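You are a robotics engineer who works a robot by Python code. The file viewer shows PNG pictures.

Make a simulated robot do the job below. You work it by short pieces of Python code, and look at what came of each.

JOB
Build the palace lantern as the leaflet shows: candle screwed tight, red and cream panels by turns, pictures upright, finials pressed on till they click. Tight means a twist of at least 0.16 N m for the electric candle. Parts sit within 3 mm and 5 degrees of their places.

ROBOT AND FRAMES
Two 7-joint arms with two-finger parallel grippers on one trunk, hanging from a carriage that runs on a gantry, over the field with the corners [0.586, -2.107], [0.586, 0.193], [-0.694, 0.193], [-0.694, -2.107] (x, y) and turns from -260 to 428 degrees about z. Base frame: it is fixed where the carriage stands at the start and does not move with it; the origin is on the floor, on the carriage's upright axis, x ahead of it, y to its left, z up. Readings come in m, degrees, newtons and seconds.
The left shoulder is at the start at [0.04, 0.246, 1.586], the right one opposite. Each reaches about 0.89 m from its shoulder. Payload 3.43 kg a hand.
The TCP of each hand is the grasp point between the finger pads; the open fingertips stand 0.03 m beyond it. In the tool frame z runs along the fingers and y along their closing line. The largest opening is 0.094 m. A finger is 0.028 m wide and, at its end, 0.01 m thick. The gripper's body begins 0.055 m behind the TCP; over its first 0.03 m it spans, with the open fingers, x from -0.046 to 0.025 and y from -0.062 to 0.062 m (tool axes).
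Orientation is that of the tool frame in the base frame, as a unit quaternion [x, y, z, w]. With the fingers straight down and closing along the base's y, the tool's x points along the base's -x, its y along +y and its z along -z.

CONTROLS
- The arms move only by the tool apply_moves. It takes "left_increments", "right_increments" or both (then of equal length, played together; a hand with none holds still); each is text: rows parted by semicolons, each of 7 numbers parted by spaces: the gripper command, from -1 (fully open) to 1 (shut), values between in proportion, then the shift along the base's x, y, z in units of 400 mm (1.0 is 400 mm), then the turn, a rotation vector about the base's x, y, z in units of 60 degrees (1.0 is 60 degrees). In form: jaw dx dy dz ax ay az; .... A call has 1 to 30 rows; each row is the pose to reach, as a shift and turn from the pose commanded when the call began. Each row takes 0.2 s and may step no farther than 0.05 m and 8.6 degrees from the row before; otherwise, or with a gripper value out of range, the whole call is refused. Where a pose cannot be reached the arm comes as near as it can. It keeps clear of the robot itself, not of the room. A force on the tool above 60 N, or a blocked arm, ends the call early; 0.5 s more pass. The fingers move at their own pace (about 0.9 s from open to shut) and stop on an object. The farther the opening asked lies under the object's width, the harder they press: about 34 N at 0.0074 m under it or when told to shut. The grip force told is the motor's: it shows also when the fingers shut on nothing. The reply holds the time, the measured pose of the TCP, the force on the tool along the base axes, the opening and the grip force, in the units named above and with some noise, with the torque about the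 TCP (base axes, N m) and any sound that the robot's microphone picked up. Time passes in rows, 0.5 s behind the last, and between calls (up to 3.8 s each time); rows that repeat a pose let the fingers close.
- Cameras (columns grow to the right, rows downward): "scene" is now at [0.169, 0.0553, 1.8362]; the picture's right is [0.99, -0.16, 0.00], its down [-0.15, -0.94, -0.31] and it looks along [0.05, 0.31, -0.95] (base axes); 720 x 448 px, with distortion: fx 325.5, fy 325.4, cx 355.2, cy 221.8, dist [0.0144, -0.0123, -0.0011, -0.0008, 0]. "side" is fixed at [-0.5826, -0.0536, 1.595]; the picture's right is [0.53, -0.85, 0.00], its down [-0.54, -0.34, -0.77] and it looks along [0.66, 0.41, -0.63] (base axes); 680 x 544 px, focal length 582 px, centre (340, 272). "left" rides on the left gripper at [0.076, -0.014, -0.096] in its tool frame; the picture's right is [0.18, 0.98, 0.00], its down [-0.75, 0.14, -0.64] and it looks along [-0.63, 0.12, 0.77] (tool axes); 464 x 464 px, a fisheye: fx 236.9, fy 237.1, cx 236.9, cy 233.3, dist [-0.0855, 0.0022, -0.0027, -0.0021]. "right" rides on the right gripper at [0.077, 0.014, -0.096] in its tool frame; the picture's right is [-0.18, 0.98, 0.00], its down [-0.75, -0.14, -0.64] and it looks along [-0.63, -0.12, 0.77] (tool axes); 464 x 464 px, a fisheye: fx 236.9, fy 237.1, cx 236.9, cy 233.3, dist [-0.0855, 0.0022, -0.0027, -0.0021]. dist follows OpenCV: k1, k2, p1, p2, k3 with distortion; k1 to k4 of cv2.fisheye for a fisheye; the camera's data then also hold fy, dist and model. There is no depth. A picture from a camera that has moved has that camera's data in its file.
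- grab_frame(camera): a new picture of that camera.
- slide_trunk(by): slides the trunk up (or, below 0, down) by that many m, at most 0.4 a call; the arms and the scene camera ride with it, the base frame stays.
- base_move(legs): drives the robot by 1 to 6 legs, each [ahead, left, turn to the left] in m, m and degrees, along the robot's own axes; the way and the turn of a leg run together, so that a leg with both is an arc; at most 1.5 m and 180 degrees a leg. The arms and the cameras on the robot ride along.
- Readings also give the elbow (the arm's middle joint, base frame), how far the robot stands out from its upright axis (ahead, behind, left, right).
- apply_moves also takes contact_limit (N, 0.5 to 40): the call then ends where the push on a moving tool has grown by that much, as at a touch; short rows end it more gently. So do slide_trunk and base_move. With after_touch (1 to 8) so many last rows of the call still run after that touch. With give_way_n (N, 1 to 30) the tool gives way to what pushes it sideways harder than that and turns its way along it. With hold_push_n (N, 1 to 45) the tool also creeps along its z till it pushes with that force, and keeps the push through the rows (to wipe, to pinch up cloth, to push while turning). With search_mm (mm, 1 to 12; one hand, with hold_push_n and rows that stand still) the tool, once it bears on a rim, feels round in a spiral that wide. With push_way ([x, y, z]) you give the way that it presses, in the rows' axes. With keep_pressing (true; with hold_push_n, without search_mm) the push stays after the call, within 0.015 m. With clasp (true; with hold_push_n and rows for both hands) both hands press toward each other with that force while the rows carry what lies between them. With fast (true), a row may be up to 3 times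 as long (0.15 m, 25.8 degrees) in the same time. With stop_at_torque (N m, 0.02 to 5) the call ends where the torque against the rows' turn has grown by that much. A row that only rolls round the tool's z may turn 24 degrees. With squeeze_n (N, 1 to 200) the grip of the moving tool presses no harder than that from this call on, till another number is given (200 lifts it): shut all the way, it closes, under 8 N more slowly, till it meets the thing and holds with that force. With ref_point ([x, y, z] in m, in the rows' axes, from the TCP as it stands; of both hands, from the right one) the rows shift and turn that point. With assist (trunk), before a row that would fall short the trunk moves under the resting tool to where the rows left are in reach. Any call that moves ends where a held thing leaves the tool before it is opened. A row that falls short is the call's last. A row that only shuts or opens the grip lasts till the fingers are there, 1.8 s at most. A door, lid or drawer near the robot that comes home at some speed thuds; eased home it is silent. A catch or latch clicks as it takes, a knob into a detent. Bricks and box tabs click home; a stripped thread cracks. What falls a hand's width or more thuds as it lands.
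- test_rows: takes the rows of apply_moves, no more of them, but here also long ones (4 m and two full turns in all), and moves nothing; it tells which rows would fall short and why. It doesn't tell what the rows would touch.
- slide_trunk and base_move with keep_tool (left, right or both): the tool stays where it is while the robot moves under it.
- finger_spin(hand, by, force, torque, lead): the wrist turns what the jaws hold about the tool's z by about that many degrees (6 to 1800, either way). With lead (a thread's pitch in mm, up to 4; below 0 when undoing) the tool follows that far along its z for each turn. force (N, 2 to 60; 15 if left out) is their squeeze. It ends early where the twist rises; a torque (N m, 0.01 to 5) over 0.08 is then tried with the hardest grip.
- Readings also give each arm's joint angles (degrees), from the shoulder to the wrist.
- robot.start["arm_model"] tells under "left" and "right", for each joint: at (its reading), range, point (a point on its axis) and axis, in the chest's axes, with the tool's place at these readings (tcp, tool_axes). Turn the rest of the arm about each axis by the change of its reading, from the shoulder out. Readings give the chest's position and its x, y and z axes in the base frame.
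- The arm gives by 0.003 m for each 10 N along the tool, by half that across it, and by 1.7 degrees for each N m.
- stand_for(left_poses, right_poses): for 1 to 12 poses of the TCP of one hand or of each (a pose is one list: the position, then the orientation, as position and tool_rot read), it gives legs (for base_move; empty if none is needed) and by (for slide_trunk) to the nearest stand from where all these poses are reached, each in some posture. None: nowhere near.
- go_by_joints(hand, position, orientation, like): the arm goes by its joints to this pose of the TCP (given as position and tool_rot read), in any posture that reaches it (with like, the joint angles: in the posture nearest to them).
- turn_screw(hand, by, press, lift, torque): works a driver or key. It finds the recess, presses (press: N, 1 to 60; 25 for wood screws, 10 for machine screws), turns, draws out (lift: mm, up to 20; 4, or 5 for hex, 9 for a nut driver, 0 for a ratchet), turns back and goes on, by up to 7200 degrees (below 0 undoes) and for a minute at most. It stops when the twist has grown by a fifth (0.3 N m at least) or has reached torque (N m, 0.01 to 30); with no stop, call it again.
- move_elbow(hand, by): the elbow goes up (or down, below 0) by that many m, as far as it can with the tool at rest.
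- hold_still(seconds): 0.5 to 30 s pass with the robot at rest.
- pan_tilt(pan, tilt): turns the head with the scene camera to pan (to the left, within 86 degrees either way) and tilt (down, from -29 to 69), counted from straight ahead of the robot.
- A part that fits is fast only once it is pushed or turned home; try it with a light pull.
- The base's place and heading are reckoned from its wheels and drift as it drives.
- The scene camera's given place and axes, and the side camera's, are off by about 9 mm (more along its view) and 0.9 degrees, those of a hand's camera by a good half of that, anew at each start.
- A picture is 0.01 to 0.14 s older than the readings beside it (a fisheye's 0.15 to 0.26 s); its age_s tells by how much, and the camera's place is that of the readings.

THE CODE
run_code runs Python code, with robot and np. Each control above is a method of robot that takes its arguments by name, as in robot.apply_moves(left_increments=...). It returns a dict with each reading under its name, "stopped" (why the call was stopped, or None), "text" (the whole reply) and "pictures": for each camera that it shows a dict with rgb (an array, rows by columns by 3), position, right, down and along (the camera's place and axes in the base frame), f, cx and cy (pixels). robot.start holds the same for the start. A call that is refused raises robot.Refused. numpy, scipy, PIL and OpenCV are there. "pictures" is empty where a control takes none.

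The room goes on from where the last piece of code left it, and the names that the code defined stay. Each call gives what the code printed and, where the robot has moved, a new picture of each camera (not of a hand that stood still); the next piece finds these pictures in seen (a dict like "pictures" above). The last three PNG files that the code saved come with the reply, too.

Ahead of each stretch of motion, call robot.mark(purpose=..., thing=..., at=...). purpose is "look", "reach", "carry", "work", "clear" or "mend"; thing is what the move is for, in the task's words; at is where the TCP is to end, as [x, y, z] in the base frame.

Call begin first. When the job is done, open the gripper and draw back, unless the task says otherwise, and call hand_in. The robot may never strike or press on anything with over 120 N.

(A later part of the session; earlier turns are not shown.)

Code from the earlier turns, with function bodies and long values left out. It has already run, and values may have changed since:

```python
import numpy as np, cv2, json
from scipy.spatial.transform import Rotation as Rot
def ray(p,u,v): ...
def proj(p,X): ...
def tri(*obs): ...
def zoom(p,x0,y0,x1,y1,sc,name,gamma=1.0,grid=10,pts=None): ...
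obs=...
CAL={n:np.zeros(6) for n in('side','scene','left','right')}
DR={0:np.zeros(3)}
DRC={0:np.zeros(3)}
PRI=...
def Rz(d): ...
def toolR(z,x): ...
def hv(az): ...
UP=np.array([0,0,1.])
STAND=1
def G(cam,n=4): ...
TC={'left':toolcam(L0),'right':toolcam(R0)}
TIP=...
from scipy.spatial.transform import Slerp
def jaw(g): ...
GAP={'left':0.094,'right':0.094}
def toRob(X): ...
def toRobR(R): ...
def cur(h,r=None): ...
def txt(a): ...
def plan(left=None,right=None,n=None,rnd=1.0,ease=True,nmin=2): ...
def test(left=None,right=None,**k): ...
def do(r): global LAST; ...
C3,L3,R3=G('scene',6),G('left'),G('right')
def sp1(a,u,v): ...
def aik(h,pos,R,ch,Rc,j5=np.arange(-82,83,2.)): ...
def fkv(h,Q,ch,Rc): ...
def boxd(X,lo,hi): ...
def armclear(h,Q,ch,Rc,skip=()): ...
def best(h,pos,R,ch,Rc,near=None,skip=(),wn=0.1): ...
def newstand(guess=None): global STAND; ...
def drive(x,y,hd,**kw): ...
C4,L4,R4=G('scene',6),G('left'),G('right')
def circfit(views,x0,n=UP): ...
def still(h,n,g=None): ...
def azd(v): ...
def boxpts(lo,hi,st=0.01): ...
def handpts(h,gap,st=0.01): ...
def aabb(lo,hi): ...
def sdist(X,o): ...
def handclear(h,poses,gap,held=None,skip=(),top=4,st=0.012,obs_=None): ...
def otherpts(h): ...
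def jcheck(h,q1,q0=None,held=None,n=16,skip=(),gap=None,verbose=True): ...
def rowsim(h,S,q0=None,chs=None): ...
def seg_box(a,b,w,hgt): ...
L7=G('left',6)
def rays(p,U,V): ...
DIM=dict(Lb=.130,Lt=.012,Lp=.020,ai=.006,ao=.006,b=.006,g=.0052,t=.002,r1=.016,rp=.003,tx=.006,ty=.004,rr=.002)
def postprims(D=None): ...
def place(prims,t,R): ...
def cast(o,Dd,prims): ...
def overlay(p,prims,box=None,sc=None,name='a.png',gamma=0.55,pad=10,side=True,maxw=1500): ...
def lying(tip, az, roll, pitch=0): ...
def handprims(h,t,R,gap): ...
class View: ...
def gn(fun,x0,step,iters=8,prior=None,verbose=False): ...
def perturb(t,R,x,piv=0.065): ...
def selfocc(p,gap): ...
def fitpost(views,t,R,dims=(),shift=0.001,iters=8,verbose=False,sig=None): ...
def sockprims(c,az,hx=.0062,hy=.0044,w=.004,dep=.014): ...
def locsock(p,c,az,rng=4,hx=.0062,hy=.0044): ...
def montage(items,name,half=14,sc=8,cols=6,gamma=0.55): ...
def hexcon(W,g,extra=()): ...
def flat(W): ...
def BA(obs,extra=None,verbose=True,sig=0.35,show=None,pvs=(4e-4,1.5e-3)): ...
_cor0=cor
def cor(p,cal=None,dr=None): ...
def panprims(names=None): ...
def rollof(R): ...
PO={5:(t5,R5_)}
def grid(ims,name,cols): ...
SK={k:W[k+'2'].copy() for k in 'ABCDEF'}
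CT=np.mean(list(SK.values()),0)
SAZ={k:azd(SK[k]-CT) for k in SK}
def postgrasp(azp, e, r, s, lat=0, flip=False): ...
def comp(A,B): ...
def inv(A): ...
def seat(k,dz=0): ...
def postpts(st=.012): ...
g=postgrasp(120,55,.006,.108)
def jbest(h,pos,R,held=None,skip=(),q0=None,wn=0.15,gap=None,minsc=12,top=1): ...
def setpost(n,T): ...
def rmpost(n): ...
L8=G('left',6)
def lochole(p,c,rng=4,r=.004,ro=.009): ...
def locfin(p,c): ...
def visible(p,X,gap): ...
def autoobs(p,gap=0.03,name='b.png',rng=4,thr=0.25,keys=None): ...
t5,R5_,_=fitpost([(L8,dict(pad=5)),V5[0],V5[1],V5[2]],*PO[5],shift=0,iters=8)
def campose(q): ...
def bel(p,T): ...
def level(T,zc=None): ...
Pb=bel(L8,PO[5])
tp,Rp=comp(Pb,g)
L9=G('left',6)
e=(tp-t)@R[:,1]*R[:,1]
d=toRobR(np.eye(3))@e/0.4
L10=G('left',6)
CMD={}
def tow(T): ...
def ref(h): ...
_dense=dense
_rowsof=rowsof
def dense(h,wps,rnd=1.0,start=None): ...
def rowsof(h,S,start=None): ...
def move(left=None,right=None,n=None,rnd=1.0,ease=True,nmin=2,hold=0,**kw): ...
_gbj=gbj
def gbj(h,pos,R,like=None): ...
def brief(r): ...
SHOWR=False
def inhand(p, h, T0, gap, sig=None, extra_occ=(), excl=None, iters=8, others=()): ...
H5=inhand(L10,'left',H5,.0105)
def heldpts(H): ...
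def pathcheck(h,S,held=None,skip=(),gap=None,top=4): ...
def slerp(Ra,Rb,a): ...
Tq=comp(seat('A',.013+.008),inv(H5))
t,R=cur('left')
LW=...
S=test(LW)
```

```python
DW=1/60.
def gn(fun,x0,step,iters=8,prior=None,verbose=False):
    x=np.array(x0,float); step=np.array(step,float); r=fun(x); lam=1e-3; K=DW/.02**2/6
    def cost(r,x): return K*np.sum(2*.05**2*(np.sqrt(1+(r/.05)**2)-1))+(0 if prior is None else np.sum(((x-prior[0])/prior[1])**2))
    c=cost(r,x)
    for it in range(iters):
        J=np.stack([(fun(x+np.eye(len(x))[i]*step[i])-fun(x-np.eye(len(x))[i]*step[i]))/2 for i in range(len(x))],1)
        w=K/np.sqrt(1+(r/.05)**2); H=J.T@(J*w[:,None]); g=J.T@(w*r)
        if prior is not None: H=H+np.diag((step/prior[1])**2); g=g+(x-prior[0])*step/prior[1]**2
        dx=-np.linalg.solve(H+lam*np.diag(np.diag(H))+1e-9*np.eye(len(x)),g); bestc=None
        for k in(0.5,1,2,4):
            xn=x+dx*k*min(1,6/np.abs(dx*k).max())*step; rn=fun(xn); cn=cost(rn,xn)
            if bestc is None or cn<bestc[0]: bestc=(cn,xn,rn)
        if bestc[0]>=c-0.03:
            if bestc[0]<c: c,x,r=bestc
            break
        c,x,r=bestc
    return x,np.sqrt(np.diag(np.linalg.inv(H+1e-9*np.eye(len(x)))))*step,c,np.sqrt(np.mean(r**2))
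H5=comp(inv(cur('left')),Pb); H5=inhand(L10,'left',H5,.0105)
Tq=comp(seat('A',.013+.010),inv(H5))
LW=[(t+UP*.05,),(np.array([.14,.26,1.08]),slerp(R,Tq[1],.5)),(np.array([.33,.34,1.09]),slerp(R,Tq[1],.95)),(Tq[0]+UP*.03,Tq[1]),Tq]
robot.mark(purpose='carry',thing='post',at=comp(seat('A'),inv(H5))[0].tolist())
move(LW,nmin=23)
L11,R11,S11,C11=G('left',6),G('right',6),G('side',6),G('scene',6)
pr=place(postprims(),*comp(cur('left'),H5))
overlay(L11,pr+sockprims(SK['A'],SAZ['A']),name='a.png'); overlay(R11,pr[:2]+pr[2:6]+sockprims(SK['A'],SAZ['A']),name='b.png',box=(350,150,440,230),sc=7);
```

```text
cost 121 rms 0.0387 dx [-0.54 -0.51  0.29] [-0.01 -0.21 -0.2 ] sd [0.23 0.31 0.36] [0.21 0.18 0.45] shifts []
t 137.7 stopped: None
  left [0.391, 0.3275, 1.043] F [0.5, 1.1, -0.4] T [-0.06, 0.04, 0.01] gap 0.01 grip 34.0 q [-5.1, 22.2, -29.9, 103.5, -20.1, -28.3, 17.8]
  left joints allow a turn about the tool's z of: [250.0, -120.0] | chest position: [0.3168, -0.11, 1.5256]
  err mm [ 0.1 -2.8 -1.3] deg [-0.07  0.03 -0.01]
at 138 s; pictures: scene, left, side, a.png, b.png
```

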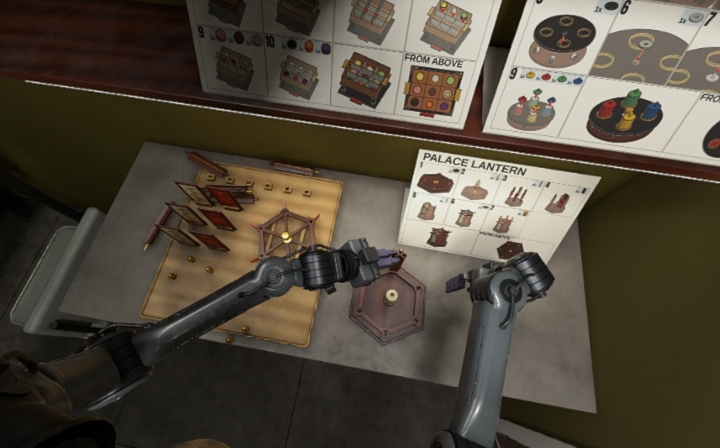

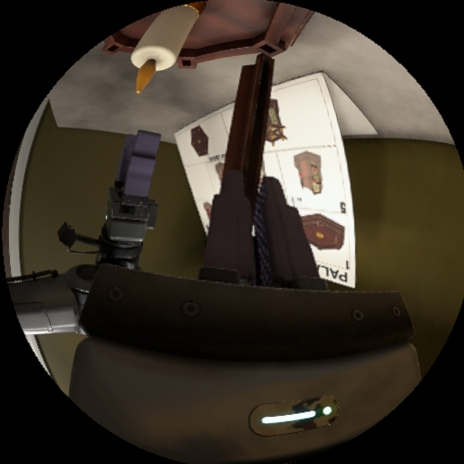

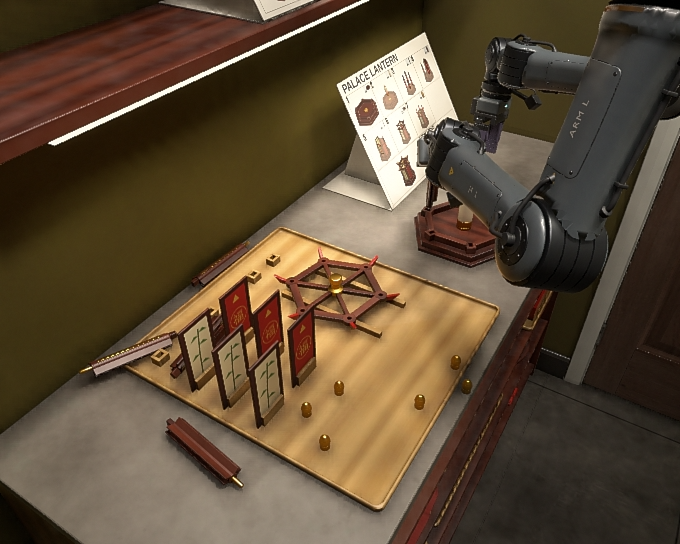

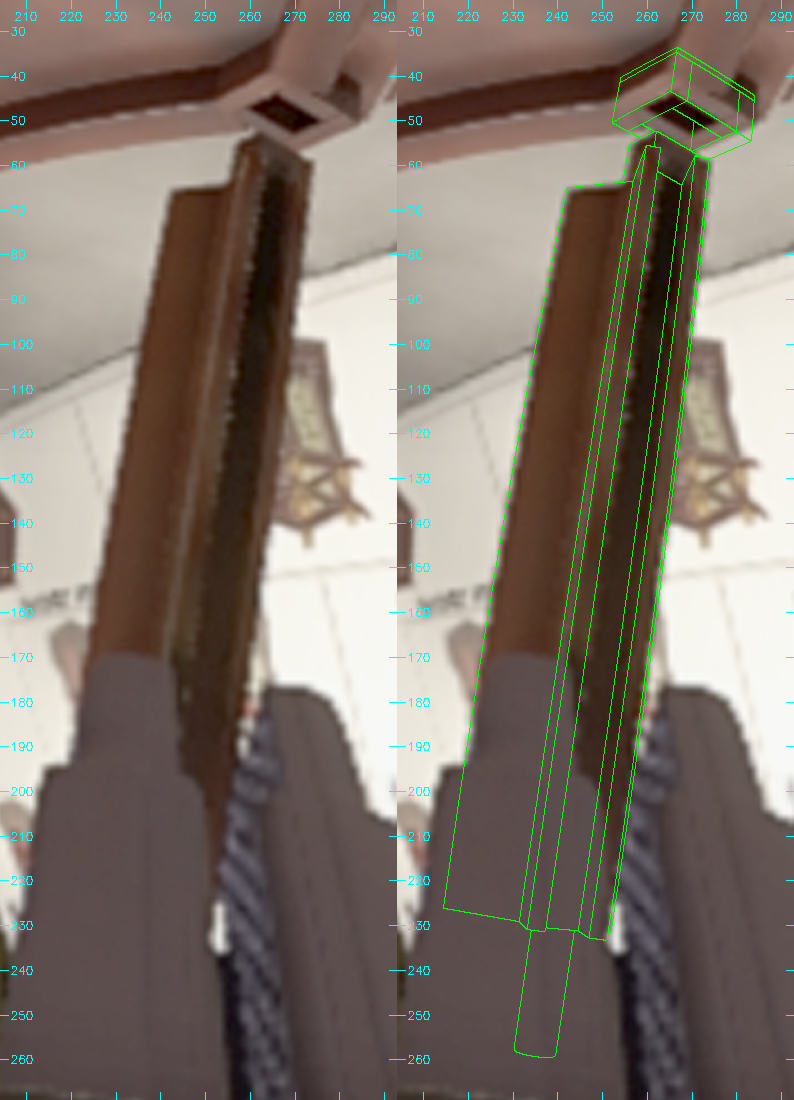

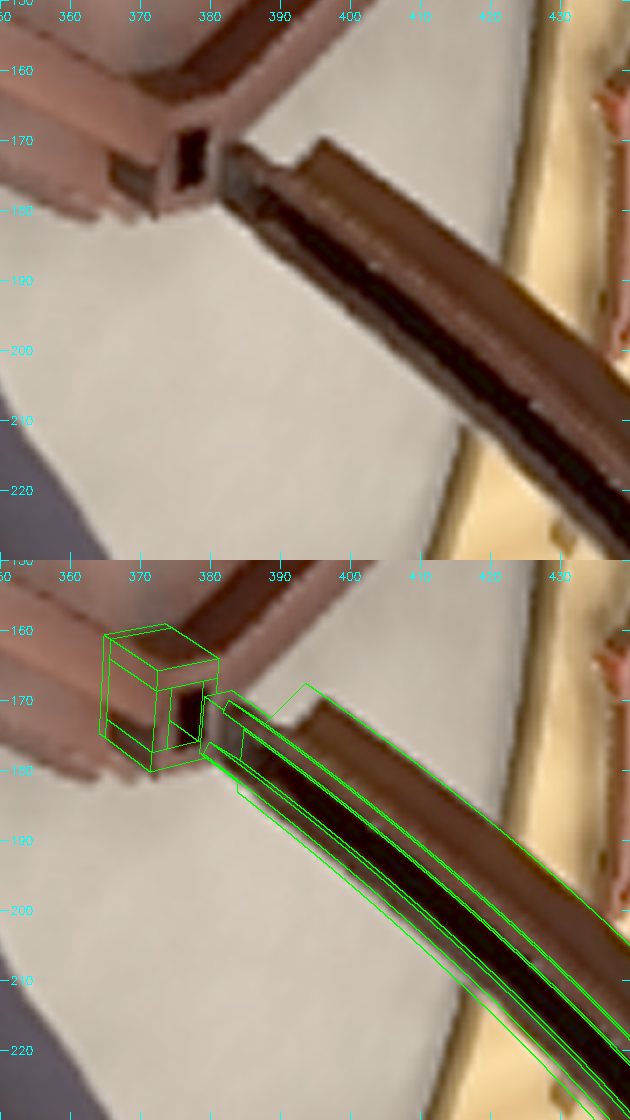

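```python
autoobs(L11,.01,name='a.png',keys=['A2','B2']); autoobs(R11,.094,name=None,keys=['A2','B2','C2','D2','E2'])
W=BA(obs,flat,show=['A2','B2'])
def updsk():
    global SK,CT,SAZ
    P=np.array([W[k+'2'] for k in 'ABCDEF']); CT=P.mean(0); zc=(((P[:,0]-CT[0])+1j*(P[:,1]-CT[1]))*np.exp(1j*np.arange(6)*np.pi/3)).mean(); a0=np.degrees(np.angle(zc))
    SAZ={k:a0-60*i for i,k in enumerate('ABCDEF')}; SK={k:CT+abs(zc)*hv(SAZ[k]) for k in SAZ}
updsk()
def truetool(p):
    h=p['cam']; return comp(campose(cor(p)),inv(campose(_cor0(TC[h]))))
Tt=truetool(L11); print('true-bel',(Tt[0]-cur('left')[0])*1000)
T0=comp(Tt,H5); occL=handprims('left',*Tt,.0105)
tt,RR,_=fitpost([(L11,dict(occ=occL,grow=3,pad=3)),(R11,dict(occ=occL,pad=3))],*T0,shift=0,sig=[.002]*3+[.015,.015,.03])
def report(T,k):
    tip=T[0]-T[1][:,2]*DIM['Lt']; e=tip-SK[k]; rv=np.degrees(Rot.from_matrix(T[1]@Rz(SAZ[k]).T).as_rotvec())
    print('tenon tip - socket mm',(e*1000).round(2),'(rad,tan)',((Rz(SAZ[k]).T@e)[:2]*1000).round(2),'rot',rv.round(2))
report(T0,'A'); report((tt,RR),'A')
pr=place(postprims(),tt,RR)
overlay(L11,pr+sockprims(SK['A'],SAZ['A']),name='b.png',box=(235,30,295,100),sc=12); overlay(R11,pr+sockprims(SK['A'],SAZ['A']),name='c.png',box=(360,155,430,205),sc=11);
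```

```text
['A2 0.05 (-0.2 -3.9)', 'B2 0.05 (0.6 -4.0)']
['A2 0.05 (0.3 0.3)', 'B2 0.03 (0.6 -0.0)', 'C2 0.04 (0.7 0.1)']
side [0.89 4.3  9.24] [0.296 0.027 0.459] sd [1.94 1.81 1.55]
scene [ 4.28 14.04 10.51] [-0.734  0.174 -0.769] sd [2.73 2.47 1.19]
left [-6.24 -0.21 10.79] [-0.426 -0.168  0.318] sd [0.29 0.36 0.43]
right [ -1.22   0.   -10.34] [0.008 0.229 0.162] sd [0.43 0.51 0.57]
drift 1 [ 0.98 -1.39] -0.015
drift 2 [-0.28 -1.31] -0.223
  R0 7 rms 0.20 [0.19 0.05 0.  ] [-0.    0.02  0.05]
  L0 17 rms 0.27 [-0.07 -0.32  0.23] [ 0.08  0.   -0.  ]
  R1 17 rms 0.23 [ 0.04 -0.29  0.6 ] [-0.02 -0.01  0.07]
  R4 6 rms 0.13 [-0.33 -0.13  0.04] [ 0.01 -0.02 -0.08]
  R3 8 rms 0.11 [-0.01 -0.1  -0.18] [ 0.04  0.02 -0.01]
  R2 11 rms 0.23 [ 0.23  0.72 -0.53] [-0.1   0.01  0.09]
  L4 4 rms 0.12 [ 0.27 -0.2   0.06] [ 0.03  0.05 -0.01]
  pl 11 rms 0.17 [ 0.27 -0.01 -0.22] [ 0.03  0.02 -0.04]
  L7 11 rms 0.29 [-0.54 -0.49 -0.57] [ 0.1  -0.25  0.17]
  L8 11 rms 0.20 [0.26 0.02 0.57] [-0.02  0.13 -0.04]
  L9 10 rms 0.35 [0.12 0.34 0.29] [-0.06  0.04 -0.03]
  L2 7 rms 0.23 [-0.3   0.11 -0.67] [-0.03 -0.02 -0.06]
  L3 4 rms 0.18 [-0.09  0.26  0.04] [-0.05 -0.    0.02]
  L5 3 rms 0.12 [-0.47 -0.2  -0.31] [ 0.04 -0.05 -0.04]
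  R7 5 rms 0.12 [-0.05 -0.36 -0.11] [ 0.08  0.01 -0.06]
  L11 2 rms 0.53 [0.11 0.79 0.51] [-0.17  0.   -0.  ]
  R11 3 rms 0.11 [-0.24 -0.21  0.03] [ 0.03 -0.03 -0.05]
  L6 4 rms 0.10 [ 0.46 -0.28  0.09] [0.03 0.06 0.03]
A2 [0.4255 0.3482 0.8958]
B2 [0.4989 0.3062 0.8957]
true-bel [0.1724 0.4827 1.1289]
cost 380 rms 0.0738 dx [-1.02  1.69  1.79] [-0.28 -0.38  1.34] sd [0.07 0.1  0.24] [0.14 0.11 0.43] shifts []
tenon tip - socket mm [ 1.26 -2.36 10.74] (rad,tan) [-2.37 -1.25] rot [ 0.02 -0.11 -0.14]
tenon tip - socket mm [-0.06 -2.86 12.53] (rad,tan) [-2.86  0.07] rot [ 0.4  -0.38  1.2 ]
at 138 s; pictures: a.png, b.png, c.png
```

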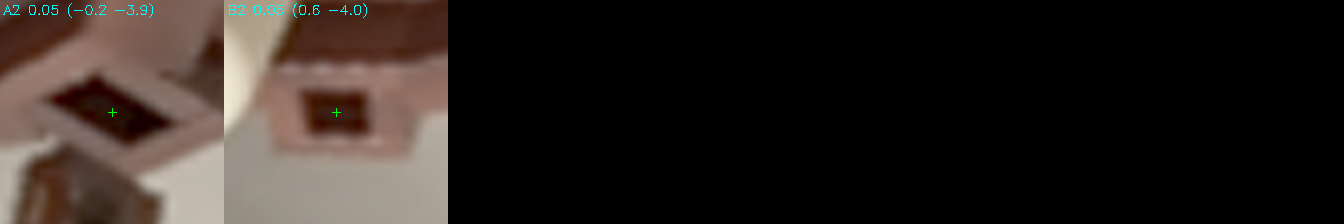

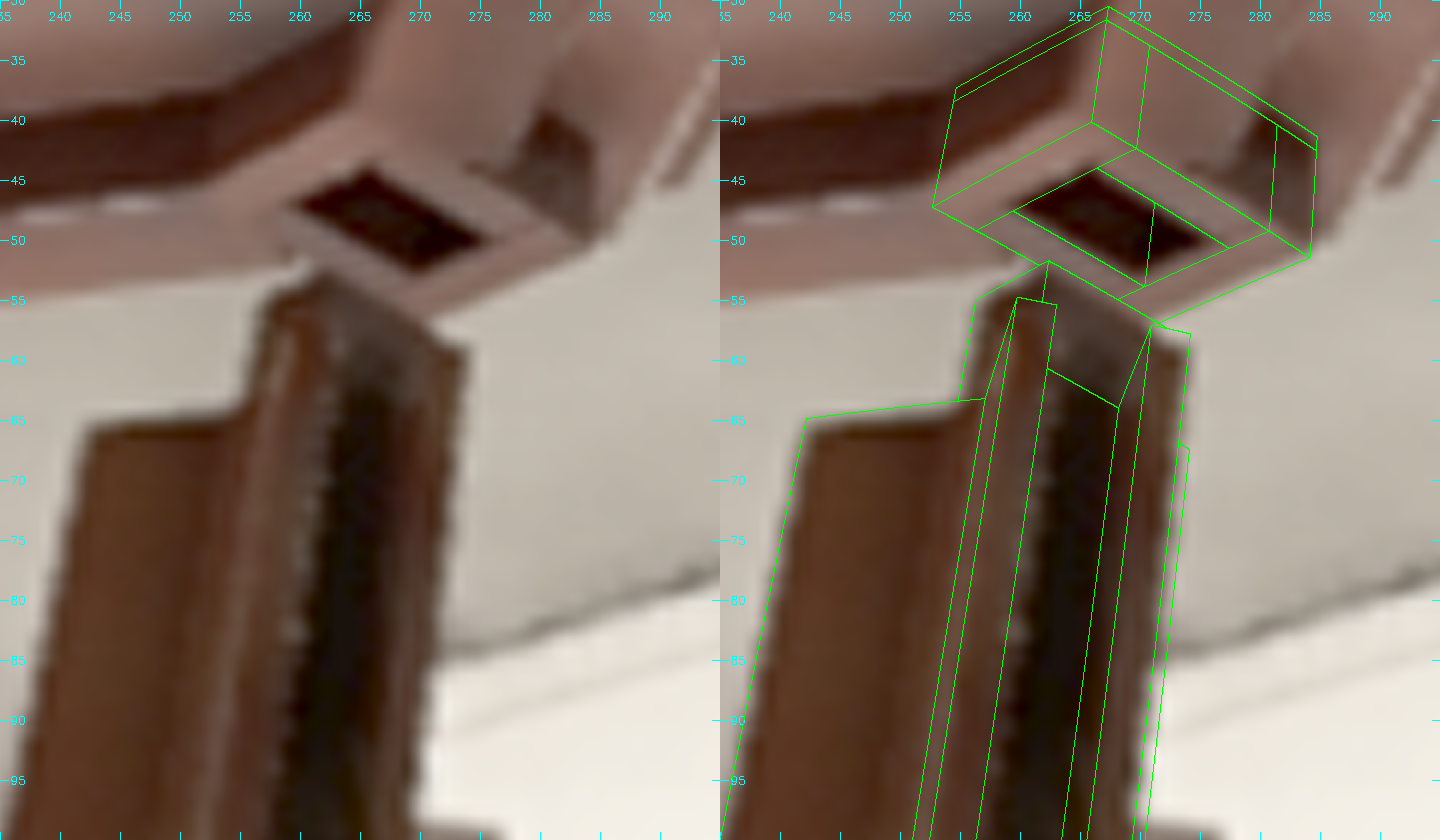

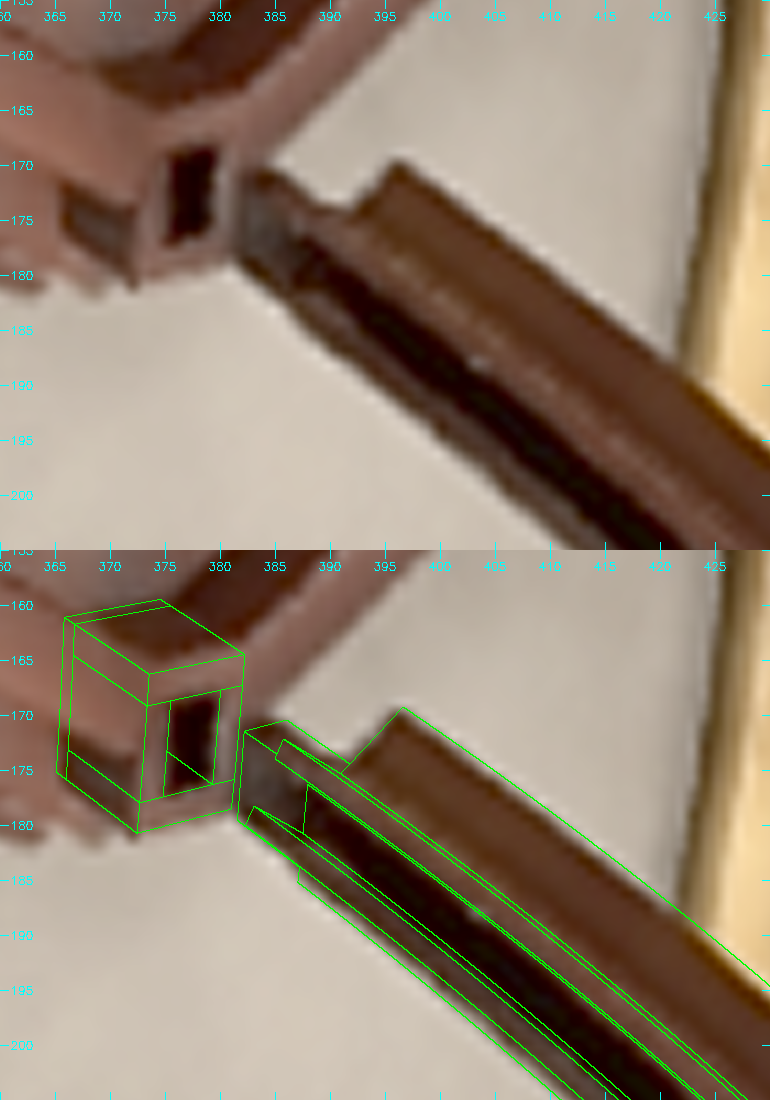

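```python
def anchor(p,X,uv):
    # turn the view slightly so that world point X projects on uv
    q=dict(p); pv=q.get('pv',np.zeros(6)).copy(); q['pv']=pv
    for i in range(3):
        c=cor(q); o,d=ray(c,*uv); w=(X-o)/np.linalg.norm(X-o); Rc=campose(c)[1]; pv[3:]+=Rc.T@np.cross(d,w)
    return q
def sockanchor(p,k,rng=2):
    uv,s,d=locsock(p,SK[k],SAZ[k],rng); print(p['cam'],'socket',k,round(s,2),d.round(1)); return anchor(p,SK[k],uv) if s<0.25 else p
La,Ra=sockanchor(L11,'A'),sockanchor(R11,'A'); Tt=truetool(La); occL=handprims('left',*Tt,.0105)
tt,RR,_=fitpost([(La,dict(occ=occL,grow=3,pad=3)),(Ra,dict(occ=occL,pad=3))],tt,RR,shift=0,sig=[.002]*3+[.015,.015,.03]); report((tt,RR),'A')
def corrected(h,T,Tgoal,rotgain=1.0):
    # commanded pose that brings the part from T (measured) to Tgoal
    tip=lambda A:A[0]-A[1][:,2]*DIM['Lt']
    dR=Rot.from_rotvec(Rot.from_matrix(Tgoal[1]@T[1].T).as_rotvec()*rotgain).as_matrix(); t,R=ref(h); c=cur(h)[0]
    return t+(tip(Tgoal)+dR@(c-tip(T))-c),dR@R
Tc=corrected('left',(tt,RR),seat('A',.013+.004),0.7)
c0=cur('left'); move([Tc],n=3)
Tpred=comp(comp(cur('left'),inv(c0)),(tt,RR)); report(Tpred,'A')
L12,R12=G('left',6),G('right',6); L12['pv']=La['pv']; R12['pv']=Ra['pv']
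pr=place(postprims(),*Tpred)
overlay(L12,pr+sockprims(SK['A'],SAZ['A']),name='b.png',box=(240,35,290,80),sc=14); overlay(R12,pr+sockprims(SK['A'],SAZ['A']),name='c.png',box=(360,155,410,195),sc=13);
```

```text
left socket A 0.05 [-0.7 -0.4]
right socket A 0.05 [-0.2  0.2]
cost 377 rms 0.0751 dx [0.21 0.79 1.39] [ 0.14  0.04 -1.14] sd [0.06 0.09 0.25] [0.13 0.1  0.36] shifts []
tenon tip - socket mm [-1.05 -2.73 13.92] (rad,tan) [-2.73  1.07] rot [ 0.36 -0.24  0.06]
t 138.7 stopped: None
  left [0.3916, 0.3313, 1.0332] F [-0.4, -0.4, -0.2] T [-0.06, -0.03, -0.02] gap 0.01 grip 34.1 q [-4.1, 21.7, -29.9, 101.0, -20.7, -27.2, 18.1]
  left joints allow a turn about the tool's z of: [250.0, -120.0] | chest position: [0.3169, -0.11, 1.5256]
  err mm [-0.7 -2.3 -1.4] deg [-0.45 -0.15 -0.03]
tenon tip - socket mm [-0.39 -0.45  3.92] (rad,tan) [-0.44  0.39] rot [-0.27 -0.25 -0.01]
at 139 s; pictures: scene, left, side, b.png, c.png
```

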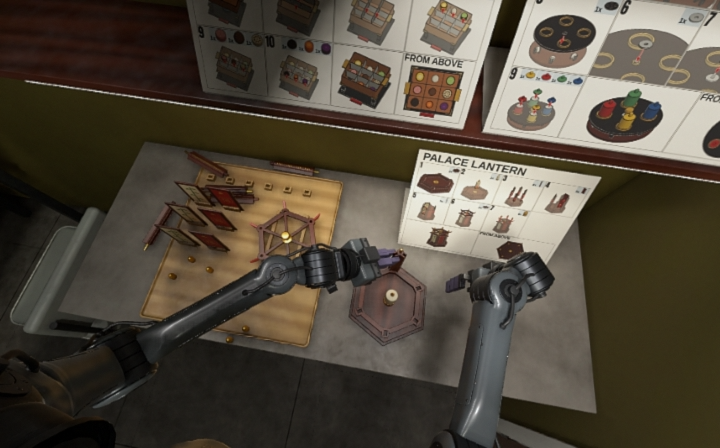

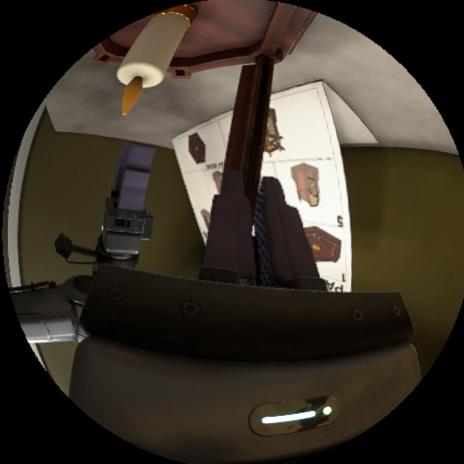

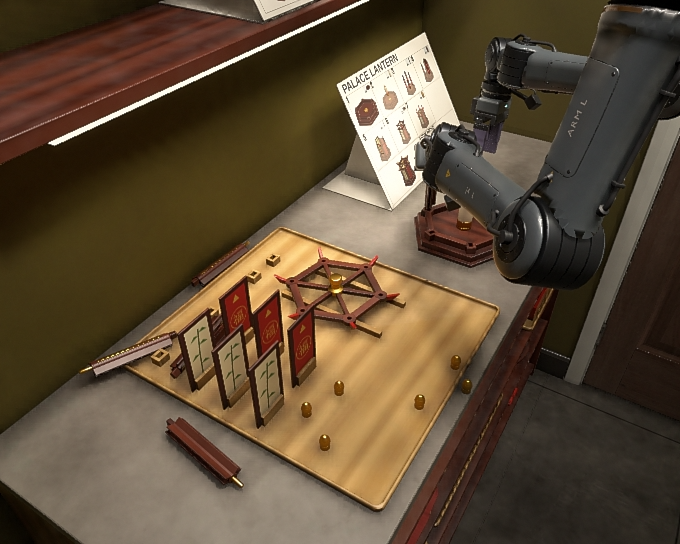

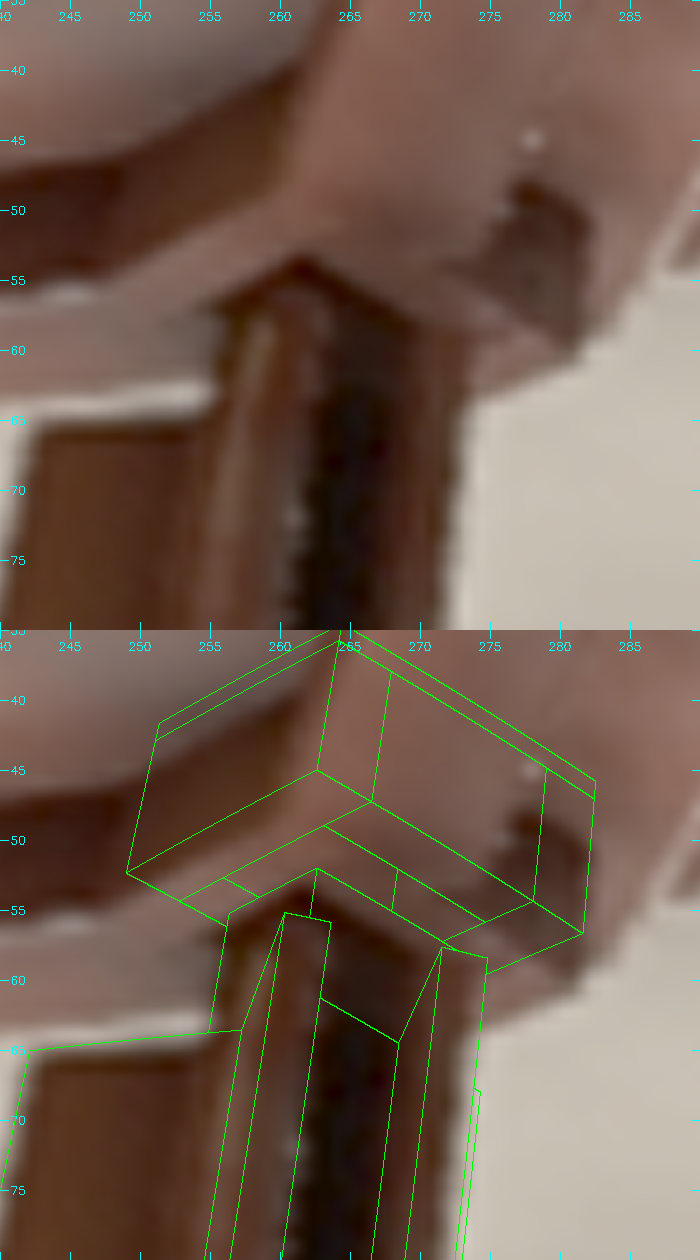

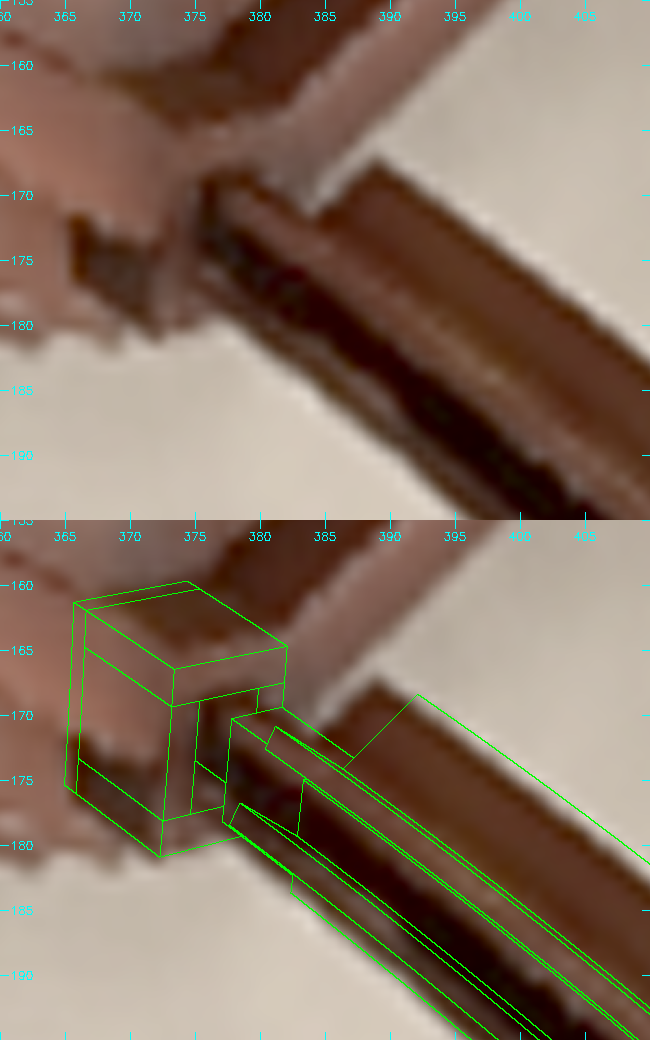

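```python
raw=robot.grab_frame(camera='left'); print({k:v for k,v in raw['pictures']['left'].items() if k in('age_s','position')},L12['age_s'],L11['age_s'],L12['position'],seen['left']['position'],seen['left']['age_s'])
L13,R13=G('left',6),G('right',6)
grid([zoom(p,240,35,290,80,10,'tmp.jpg',.55,5) for p in(L12,L13,seen['left'])]+[zoom(p,360,155,410,200,10,'tmp.jpg',.55,5) for p in(R12,R13)],'a.png',3)
```

```text
{'position': array([0.2943, 0.2565, 1.0264]), 'age_s': 0.239} 0.239 0.242 [0.2929 0.2569 1.0268] [0.2943 0.2565 1.0264] 0.239
at 139 s; pictures: a.png
```

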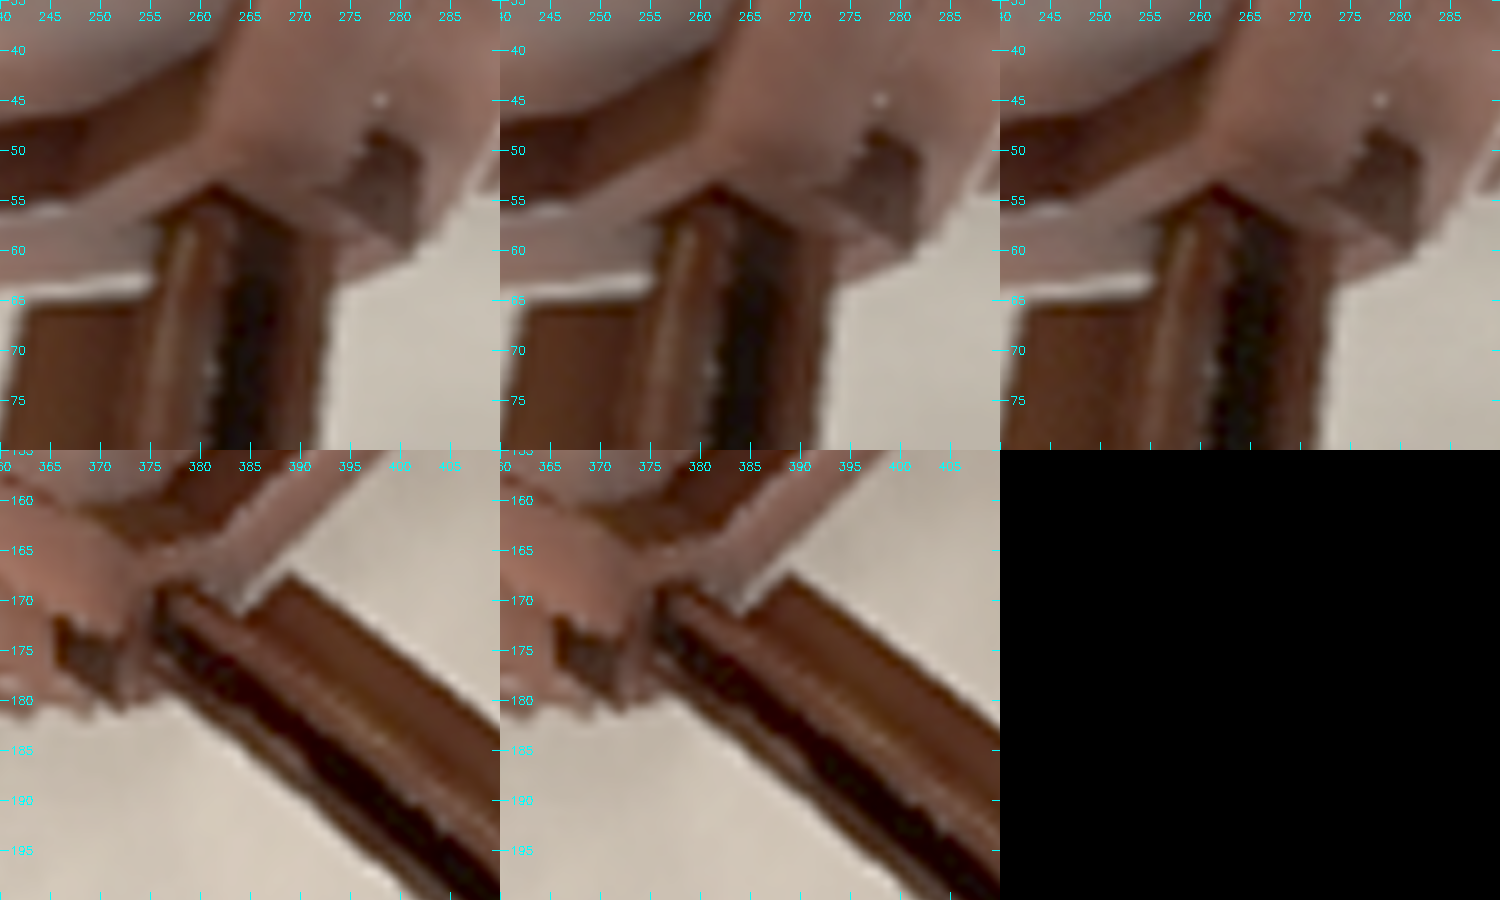

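```python
import inspect
def BA(obs,extra=None,verbose=True,sig=0.35,show=None,pvs=(3e-4,1.5e-3),last=4):
    names=[k for k in obs if len(obs[k])>1]; cams=list(CAL); st=[k for k in DR if k!=0]
    X0=np.array([W[k] if k in W else tri(*[(cor(p),u,v) for p,u,v in obs[k]])[0] for k in names]); views={}
    for i,k in enumerate(names):
        for p,u,v in obs[k]: views.setdefault(id(p),[p,[],[]]); views[id(p)][1].append(i); views[id(p)][2].append((u,v))
    V=list(views.values()); n1=24+3*len(st); n2=n1+6*len(V)
    x=np.concatenate([CAL[c] for c in cams]+[DR[k] for k in st]+[np.zeros(6*len(V)),X0.ravel()]); N=len(x)
    def un(x):
        cal={c:x[6*i:6*i+6] for i,c in enumerate(cams)}; dr={0:np.zeros(3)}; dr.update({k:x[24+3*i:27+3*i] for i,k in enumerate(st)})
        return cal,dr,x[n1:n2].reshape(-1,6),x[n2:].reshape(-1,3)
    blocks=[]; ps=np.full(N,np.inf); ps[:24]=np.concatenate([PRI[c] for c in cams]); ps[24:n1]=np.tile([.02,.02,.03],len(st))
    for j,(p,ii,uv) in enumerate(V):
        def f(x,p=p,ii=ii,uv=np.array(uv),j=j):
            cal,dr,pv,X=un(x); return ((proj(cor(p,{p['cam']:cal[p['cam']]+pv[j]},dr),X[ii])-uv)/sig).ravel()
        ci=cams.index(p['cam']); idx=list(range(6*ci,6*ci+6))+list(range(n1+6*j,n1+6*j+6))+[n2+3*i+a for i in ii for a in range(3)]
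        if p['stand']: idx+=[24+3*st.index(p['stand'])+a for a in range(3)]
        blocks.append((f,idx)); s=p.get('pvs') or {'side':(1e-5,1e-5),'scene':(1e-3,3e-3)}.get(p['cam'],pvs); ps[n1+6*j:n1+6*j+6]=[s[0]]*3+[s[1]]*3
    for h in TIP:
        blocks.append((lambda x,h=h:((proj(cor(TC[h],*un(x)[:2]),[a for a,b in TIP[h]])-np.array([b for a,b in TIP[h]]))/1.2).ravel(),list(range(6*cams.index(h),6*cams.index(h)+6))))
    if extra: blocks.append((lambda x:np.ravel(extra(dict(zip(names,un(x)[3])))),list(range(n2,N))))
    for it in range(6):
        H=np.diag(1/ps**2); g=x/ps**2
        for f,idx in blocks:
            r=f(x); J=np.zeros((len(r),len(idx)))
            for a,i in enumerate(idx): y=x.copy(); y[i]+=1e-6; J[:,a]=(f(y)-r)/1e-6
            w=1/np.sqrt(1+(r/2)**2); H[np.ix_(idx,idx)]+=J.T@(J*w[:,None]); g[idx]+=J.T@(w*r)
        dx=-np.linalg.solve(H+1e-3*np.eye(N),g); x=x+dx
        if np.abs(dx).max()<2e-5: break
    cal,dr,pv,X=un(x); CAL.update({c:cal[c].copy() for c in cal}); DR.update({k:dr[k].copy() for k in dr}); Wn=dict(W); Wn.update(zip(names,X)); sd=np.sqrt(np.diag(np.linalg.inv(H)))
    for j,(p,ii,uv) in enumerate(V): p['pv']=pv[j].copy()
    if verbose:
        for i,c in enumerate(cams[2:]): print(c,(cal[c][:3]*1000).round(2),np.degrees(cal[c][3:]).round(3))
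        for k in st[-1:]: print('drift',k,(dr[k][:2]*1000).round(2),np.degrees(dr[k][2]).round(3))
        gl={id(v):k for k,v in globals().items() if isinstance(v,dict) and 'rgb' in v and len(k)>1 and k[0] in 'LRCS'}
        for j in sorted(range(len(V)),key=lambda j:V[j][0].get('n',0))[-last:]:
            p,ii,uv=V[j]; print(' ',gl.get(id(p),p['cam']),len(ii),'rms %.2f'%(np.sqrt(np.mean(blocks[j][0](x)**2))*sig),(pv[j][:3]*1000).round(2),np.degrees(pv[j][3:]).round(2))
        for k in (show or []): print(k,Wn[k])
    return Wn
NG=[100]
_G=G
def G(cam,n=6):
    p=_G(cam,n); NG[0]+=1; p['n']=NG[0]; return p
for p in(L11,L7): p['pvs']=(.004,.012)
for p in(L3,L4,L8,L9): p['pvs']=(.0015,.004)
L13,R13=G('left'),G('right')
autoobs(L13,.01,name=None,keys=['B2','C2']); W=BA(obs,flat,show=['A2','B2'],last=30); updsk()
Ra=dict(R13); Ra['pv']=sockanchor(R11,'A')['pv']
Tt=truetool(L13); occL=handprims('left',*Tt,.0105); H5=comp(inv(truetool(La)),(tt,RR))
tt,RR,_=fitpost([(L13,dict(occ=occL,grow=3,pad=3,excl=[(0,0,464,64)])),(Ra,dict(occ=occL,pad=3,excl=[(0,0,385,464)]))],*comp(Tt,H5),shift=0,sig=[.002]*3+[.015,.015,.03]); report((tt,RR),'A')
pr=place(postprims(),tt,RR)
overlay(L13,pr+sockprims(SK['A'],SAZ['A']),name='b.png',box=(240,35,290,80),sc=14); overlay(Ra,pr+sockprims(SK['A'],SAZ['A']),name='c.png',box=(360,155,410,195),sc=13);
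```

```text
['B2 0.06 (-1.9 2.1)', 'C2 0.07 (-1.2 2.2)']
left [-6.09  0.44  9.35] [-0.343 -0.15   0.283]
right [ -1.38   0.42 -11.75] [-0.024  0.219  0.162]
drift 2 [ 0.1  -1.42] -0.104
  C0 19 rms 0.15 [ 0.02  0.21 -0.77] [-0.03  0.01  0.01]
  S0 28 rms 0.21 [-0. -0. -0.] [ 0. -0. -0.]
  R0 7 rms 0.19 [ 0.11  0.04 -0.01] [-0.01  0.03  0.05]
  L0 17 rms 0.26 [-0.05 -0.22  0.2 ] [ 0.04 -0.03 -0.02]
  R1 17 rms 0.24 [ 0.03 -0.22  0.46] [-0.02 -0.03  0.06]
  C3 16 rms 0.17 [0.25 0.17 0.26] [-0.01  0.03 -0.06]
  R4 6 rms 0.11 [-0.12 -0.04 -0.  ] [ 0.01 -0.01 -0.05]
  R3 8 rms 0.13 [ 0.01 -0.05 -0.16] [ 0.05  0.04 -0.01]
  R2 11 rms 0.25 [ 0.1   0.51 -0.32] [-0.13 -0.01  0.06]
  L4 4 rms 0.07 [0.23 0.04 0.24] [0.02 0.01 0.01]
  L1 11 rms 0.19 [ 0.2   0.06 -0.12] [ 0.    0.03 -0.03]
  C1 16 rms 0.19 [-0.04 -0.    0.37] [-0.03  0.02  0.05]
  L7 11 rms 0.18 [-0.45 -0.56 -0.88] [ 0.01 -0.45  0.34]
  L8 11 rms 0.15 [-0.39  0.35  1.84] [ 0.05  0.13 -0.02]
  L9 10 rms 0.36 [-0.55  0.39  1.24] [-0.06  0.06  0.04]
  C7 12 rms 0.16 [-0.12 -0.03  0.19] [ 0.01 -0.04 -0.06]
  L2 7 rms 0.23 [-0.21  0.08 -0.4 ] [-0.03 -0.03 -0.05]
  L3 4 rms 0.17 [-0.45  0.27  0.22] [-0.07  0.01  0.05]
  S7 6 rms 0.22 [0. 0. 0.] [-0.  0.  0.]
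  L5 3 rms 0.17 [-0.1   0.22 -0.08] [-0.03 -0.03 -0.  ]
  R7 5 rms 0.11 [-0.06 -0.19 -0.1 ] [ 0.08  0.01 -0.05]
  L11 2 rms 0.04 [-0.09  3.62  0.32] [-0.38 -0.04 -0.17]
  R11 3 rms 0.11 [-0.19 -0.09  0.02] [ 0.02 -0.04 -0.05]
  L6 4 rms 0.10 [-0.    0.01  0.18] [-0.01 -0.    0.02]
  L13 2 rms 0.19 [ 0.31 -0.1   0.03] [0.01 0.07 0.08]
A2 [0.4254 0.3481 0.8973]
B2 [0.4991 0.3061 0.8972]
right socket A 0.05 [-0.2  0.2]
cost 273 rms 0.0624 dx [ 1.02 -0.76 -2.64] [-0.18  0.08  0.08] sd [0.06 0.09 0.35] [0.14 0.1  0.44] shifts []
tenon tip - socket mm [-0.01 -0.2  -1.87] (rad,tan) [-0.2   0.01] rot [-0.54 -0.23 -0.09]
at 139 s; pictures: b.png, c.png
```

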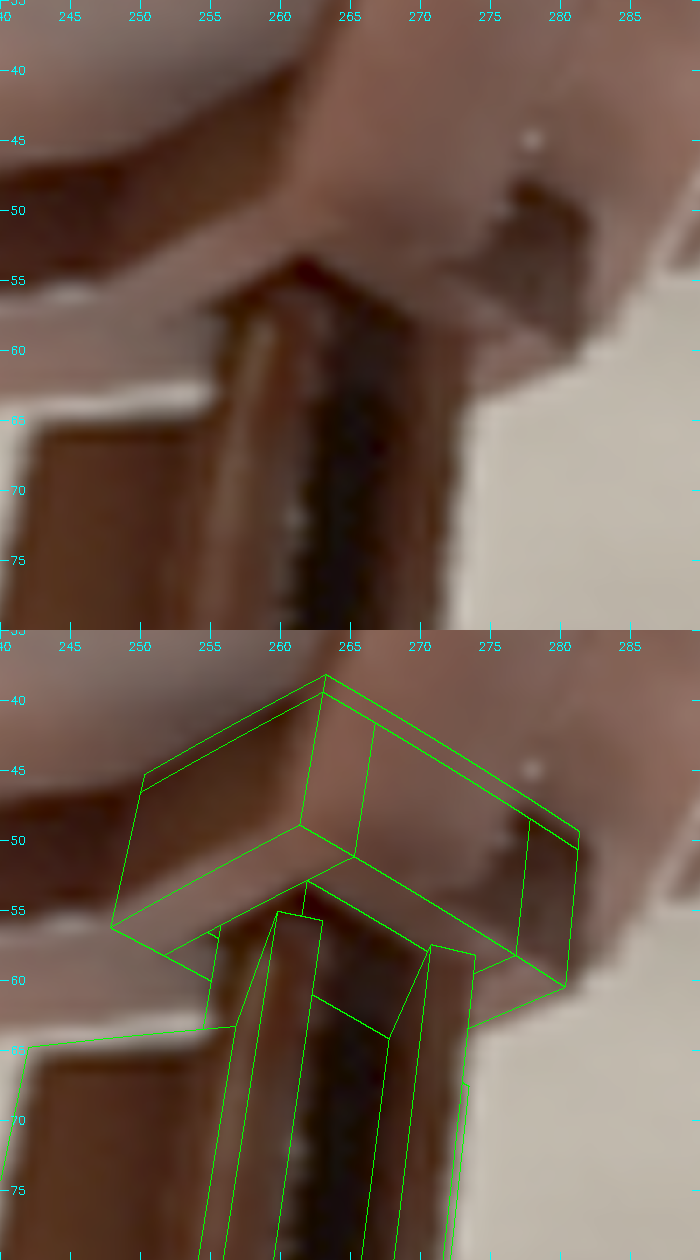

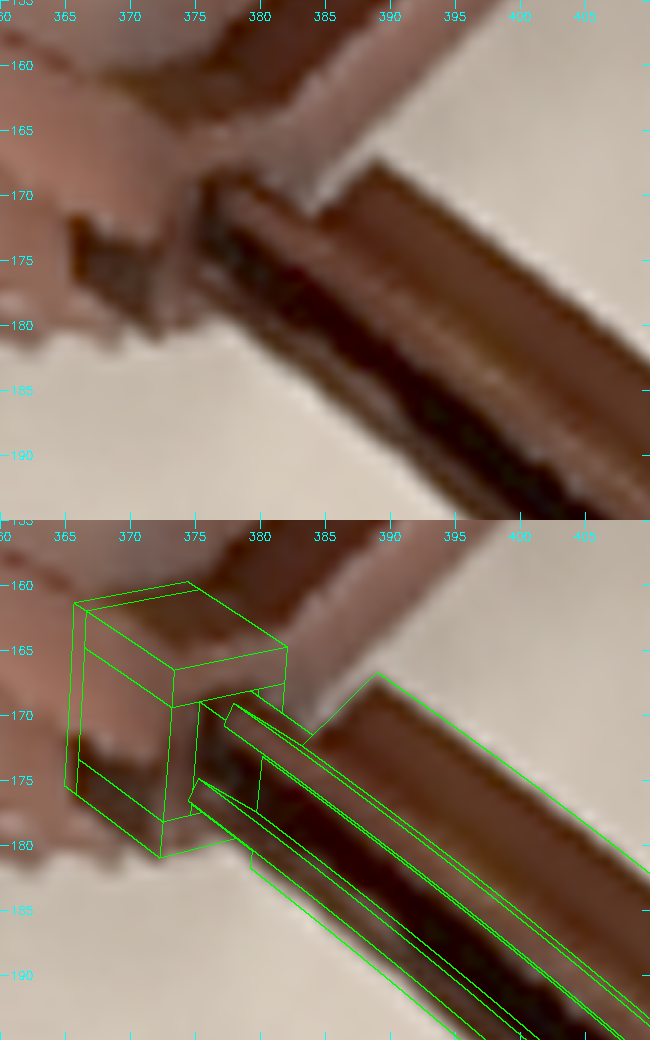

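```python
t,R=ref('left'); z0=cur('left')[0][2]
move([(t-UP*0.016,R)],n=6,ease=False,contact_limit=5); print('went',(z0-cur('left')[0][2])*1000)
L14,R14=G('left'),G('right'); pr=place(postprims(),*seat('A')); R14['pv']=Ra['pv']
overlay(R14,pr,name='c.png',box=(355,150,440,230),sc=8);
```

```text
t 140.4 stopped: stopped in row 6 (left hand): the force on the tool changed by as much as was asked; the commanded pose now lies on the row's line, as far along as the tool got
  left [0.392, 0.3319, 1.024] F [0.2, 0.3, -0.4] T [0.0, -0.08, -0.04] gap 0.01 grip 34.0 q [-4.2, 21.3, -30.4, 99.3, -19.6, -25.6, 16.6]
  left joints allow a turn about the tool's z of: [250.0, -120.0] | chest position: [0.3169, -0.1099, 1.5256]
  err mm [-0.3 -1.7  5.4] deg [-0.06 -0.2   0.03]
went 9.199999999999875
at 140 s; pictures: scene, left, side, c.png
```

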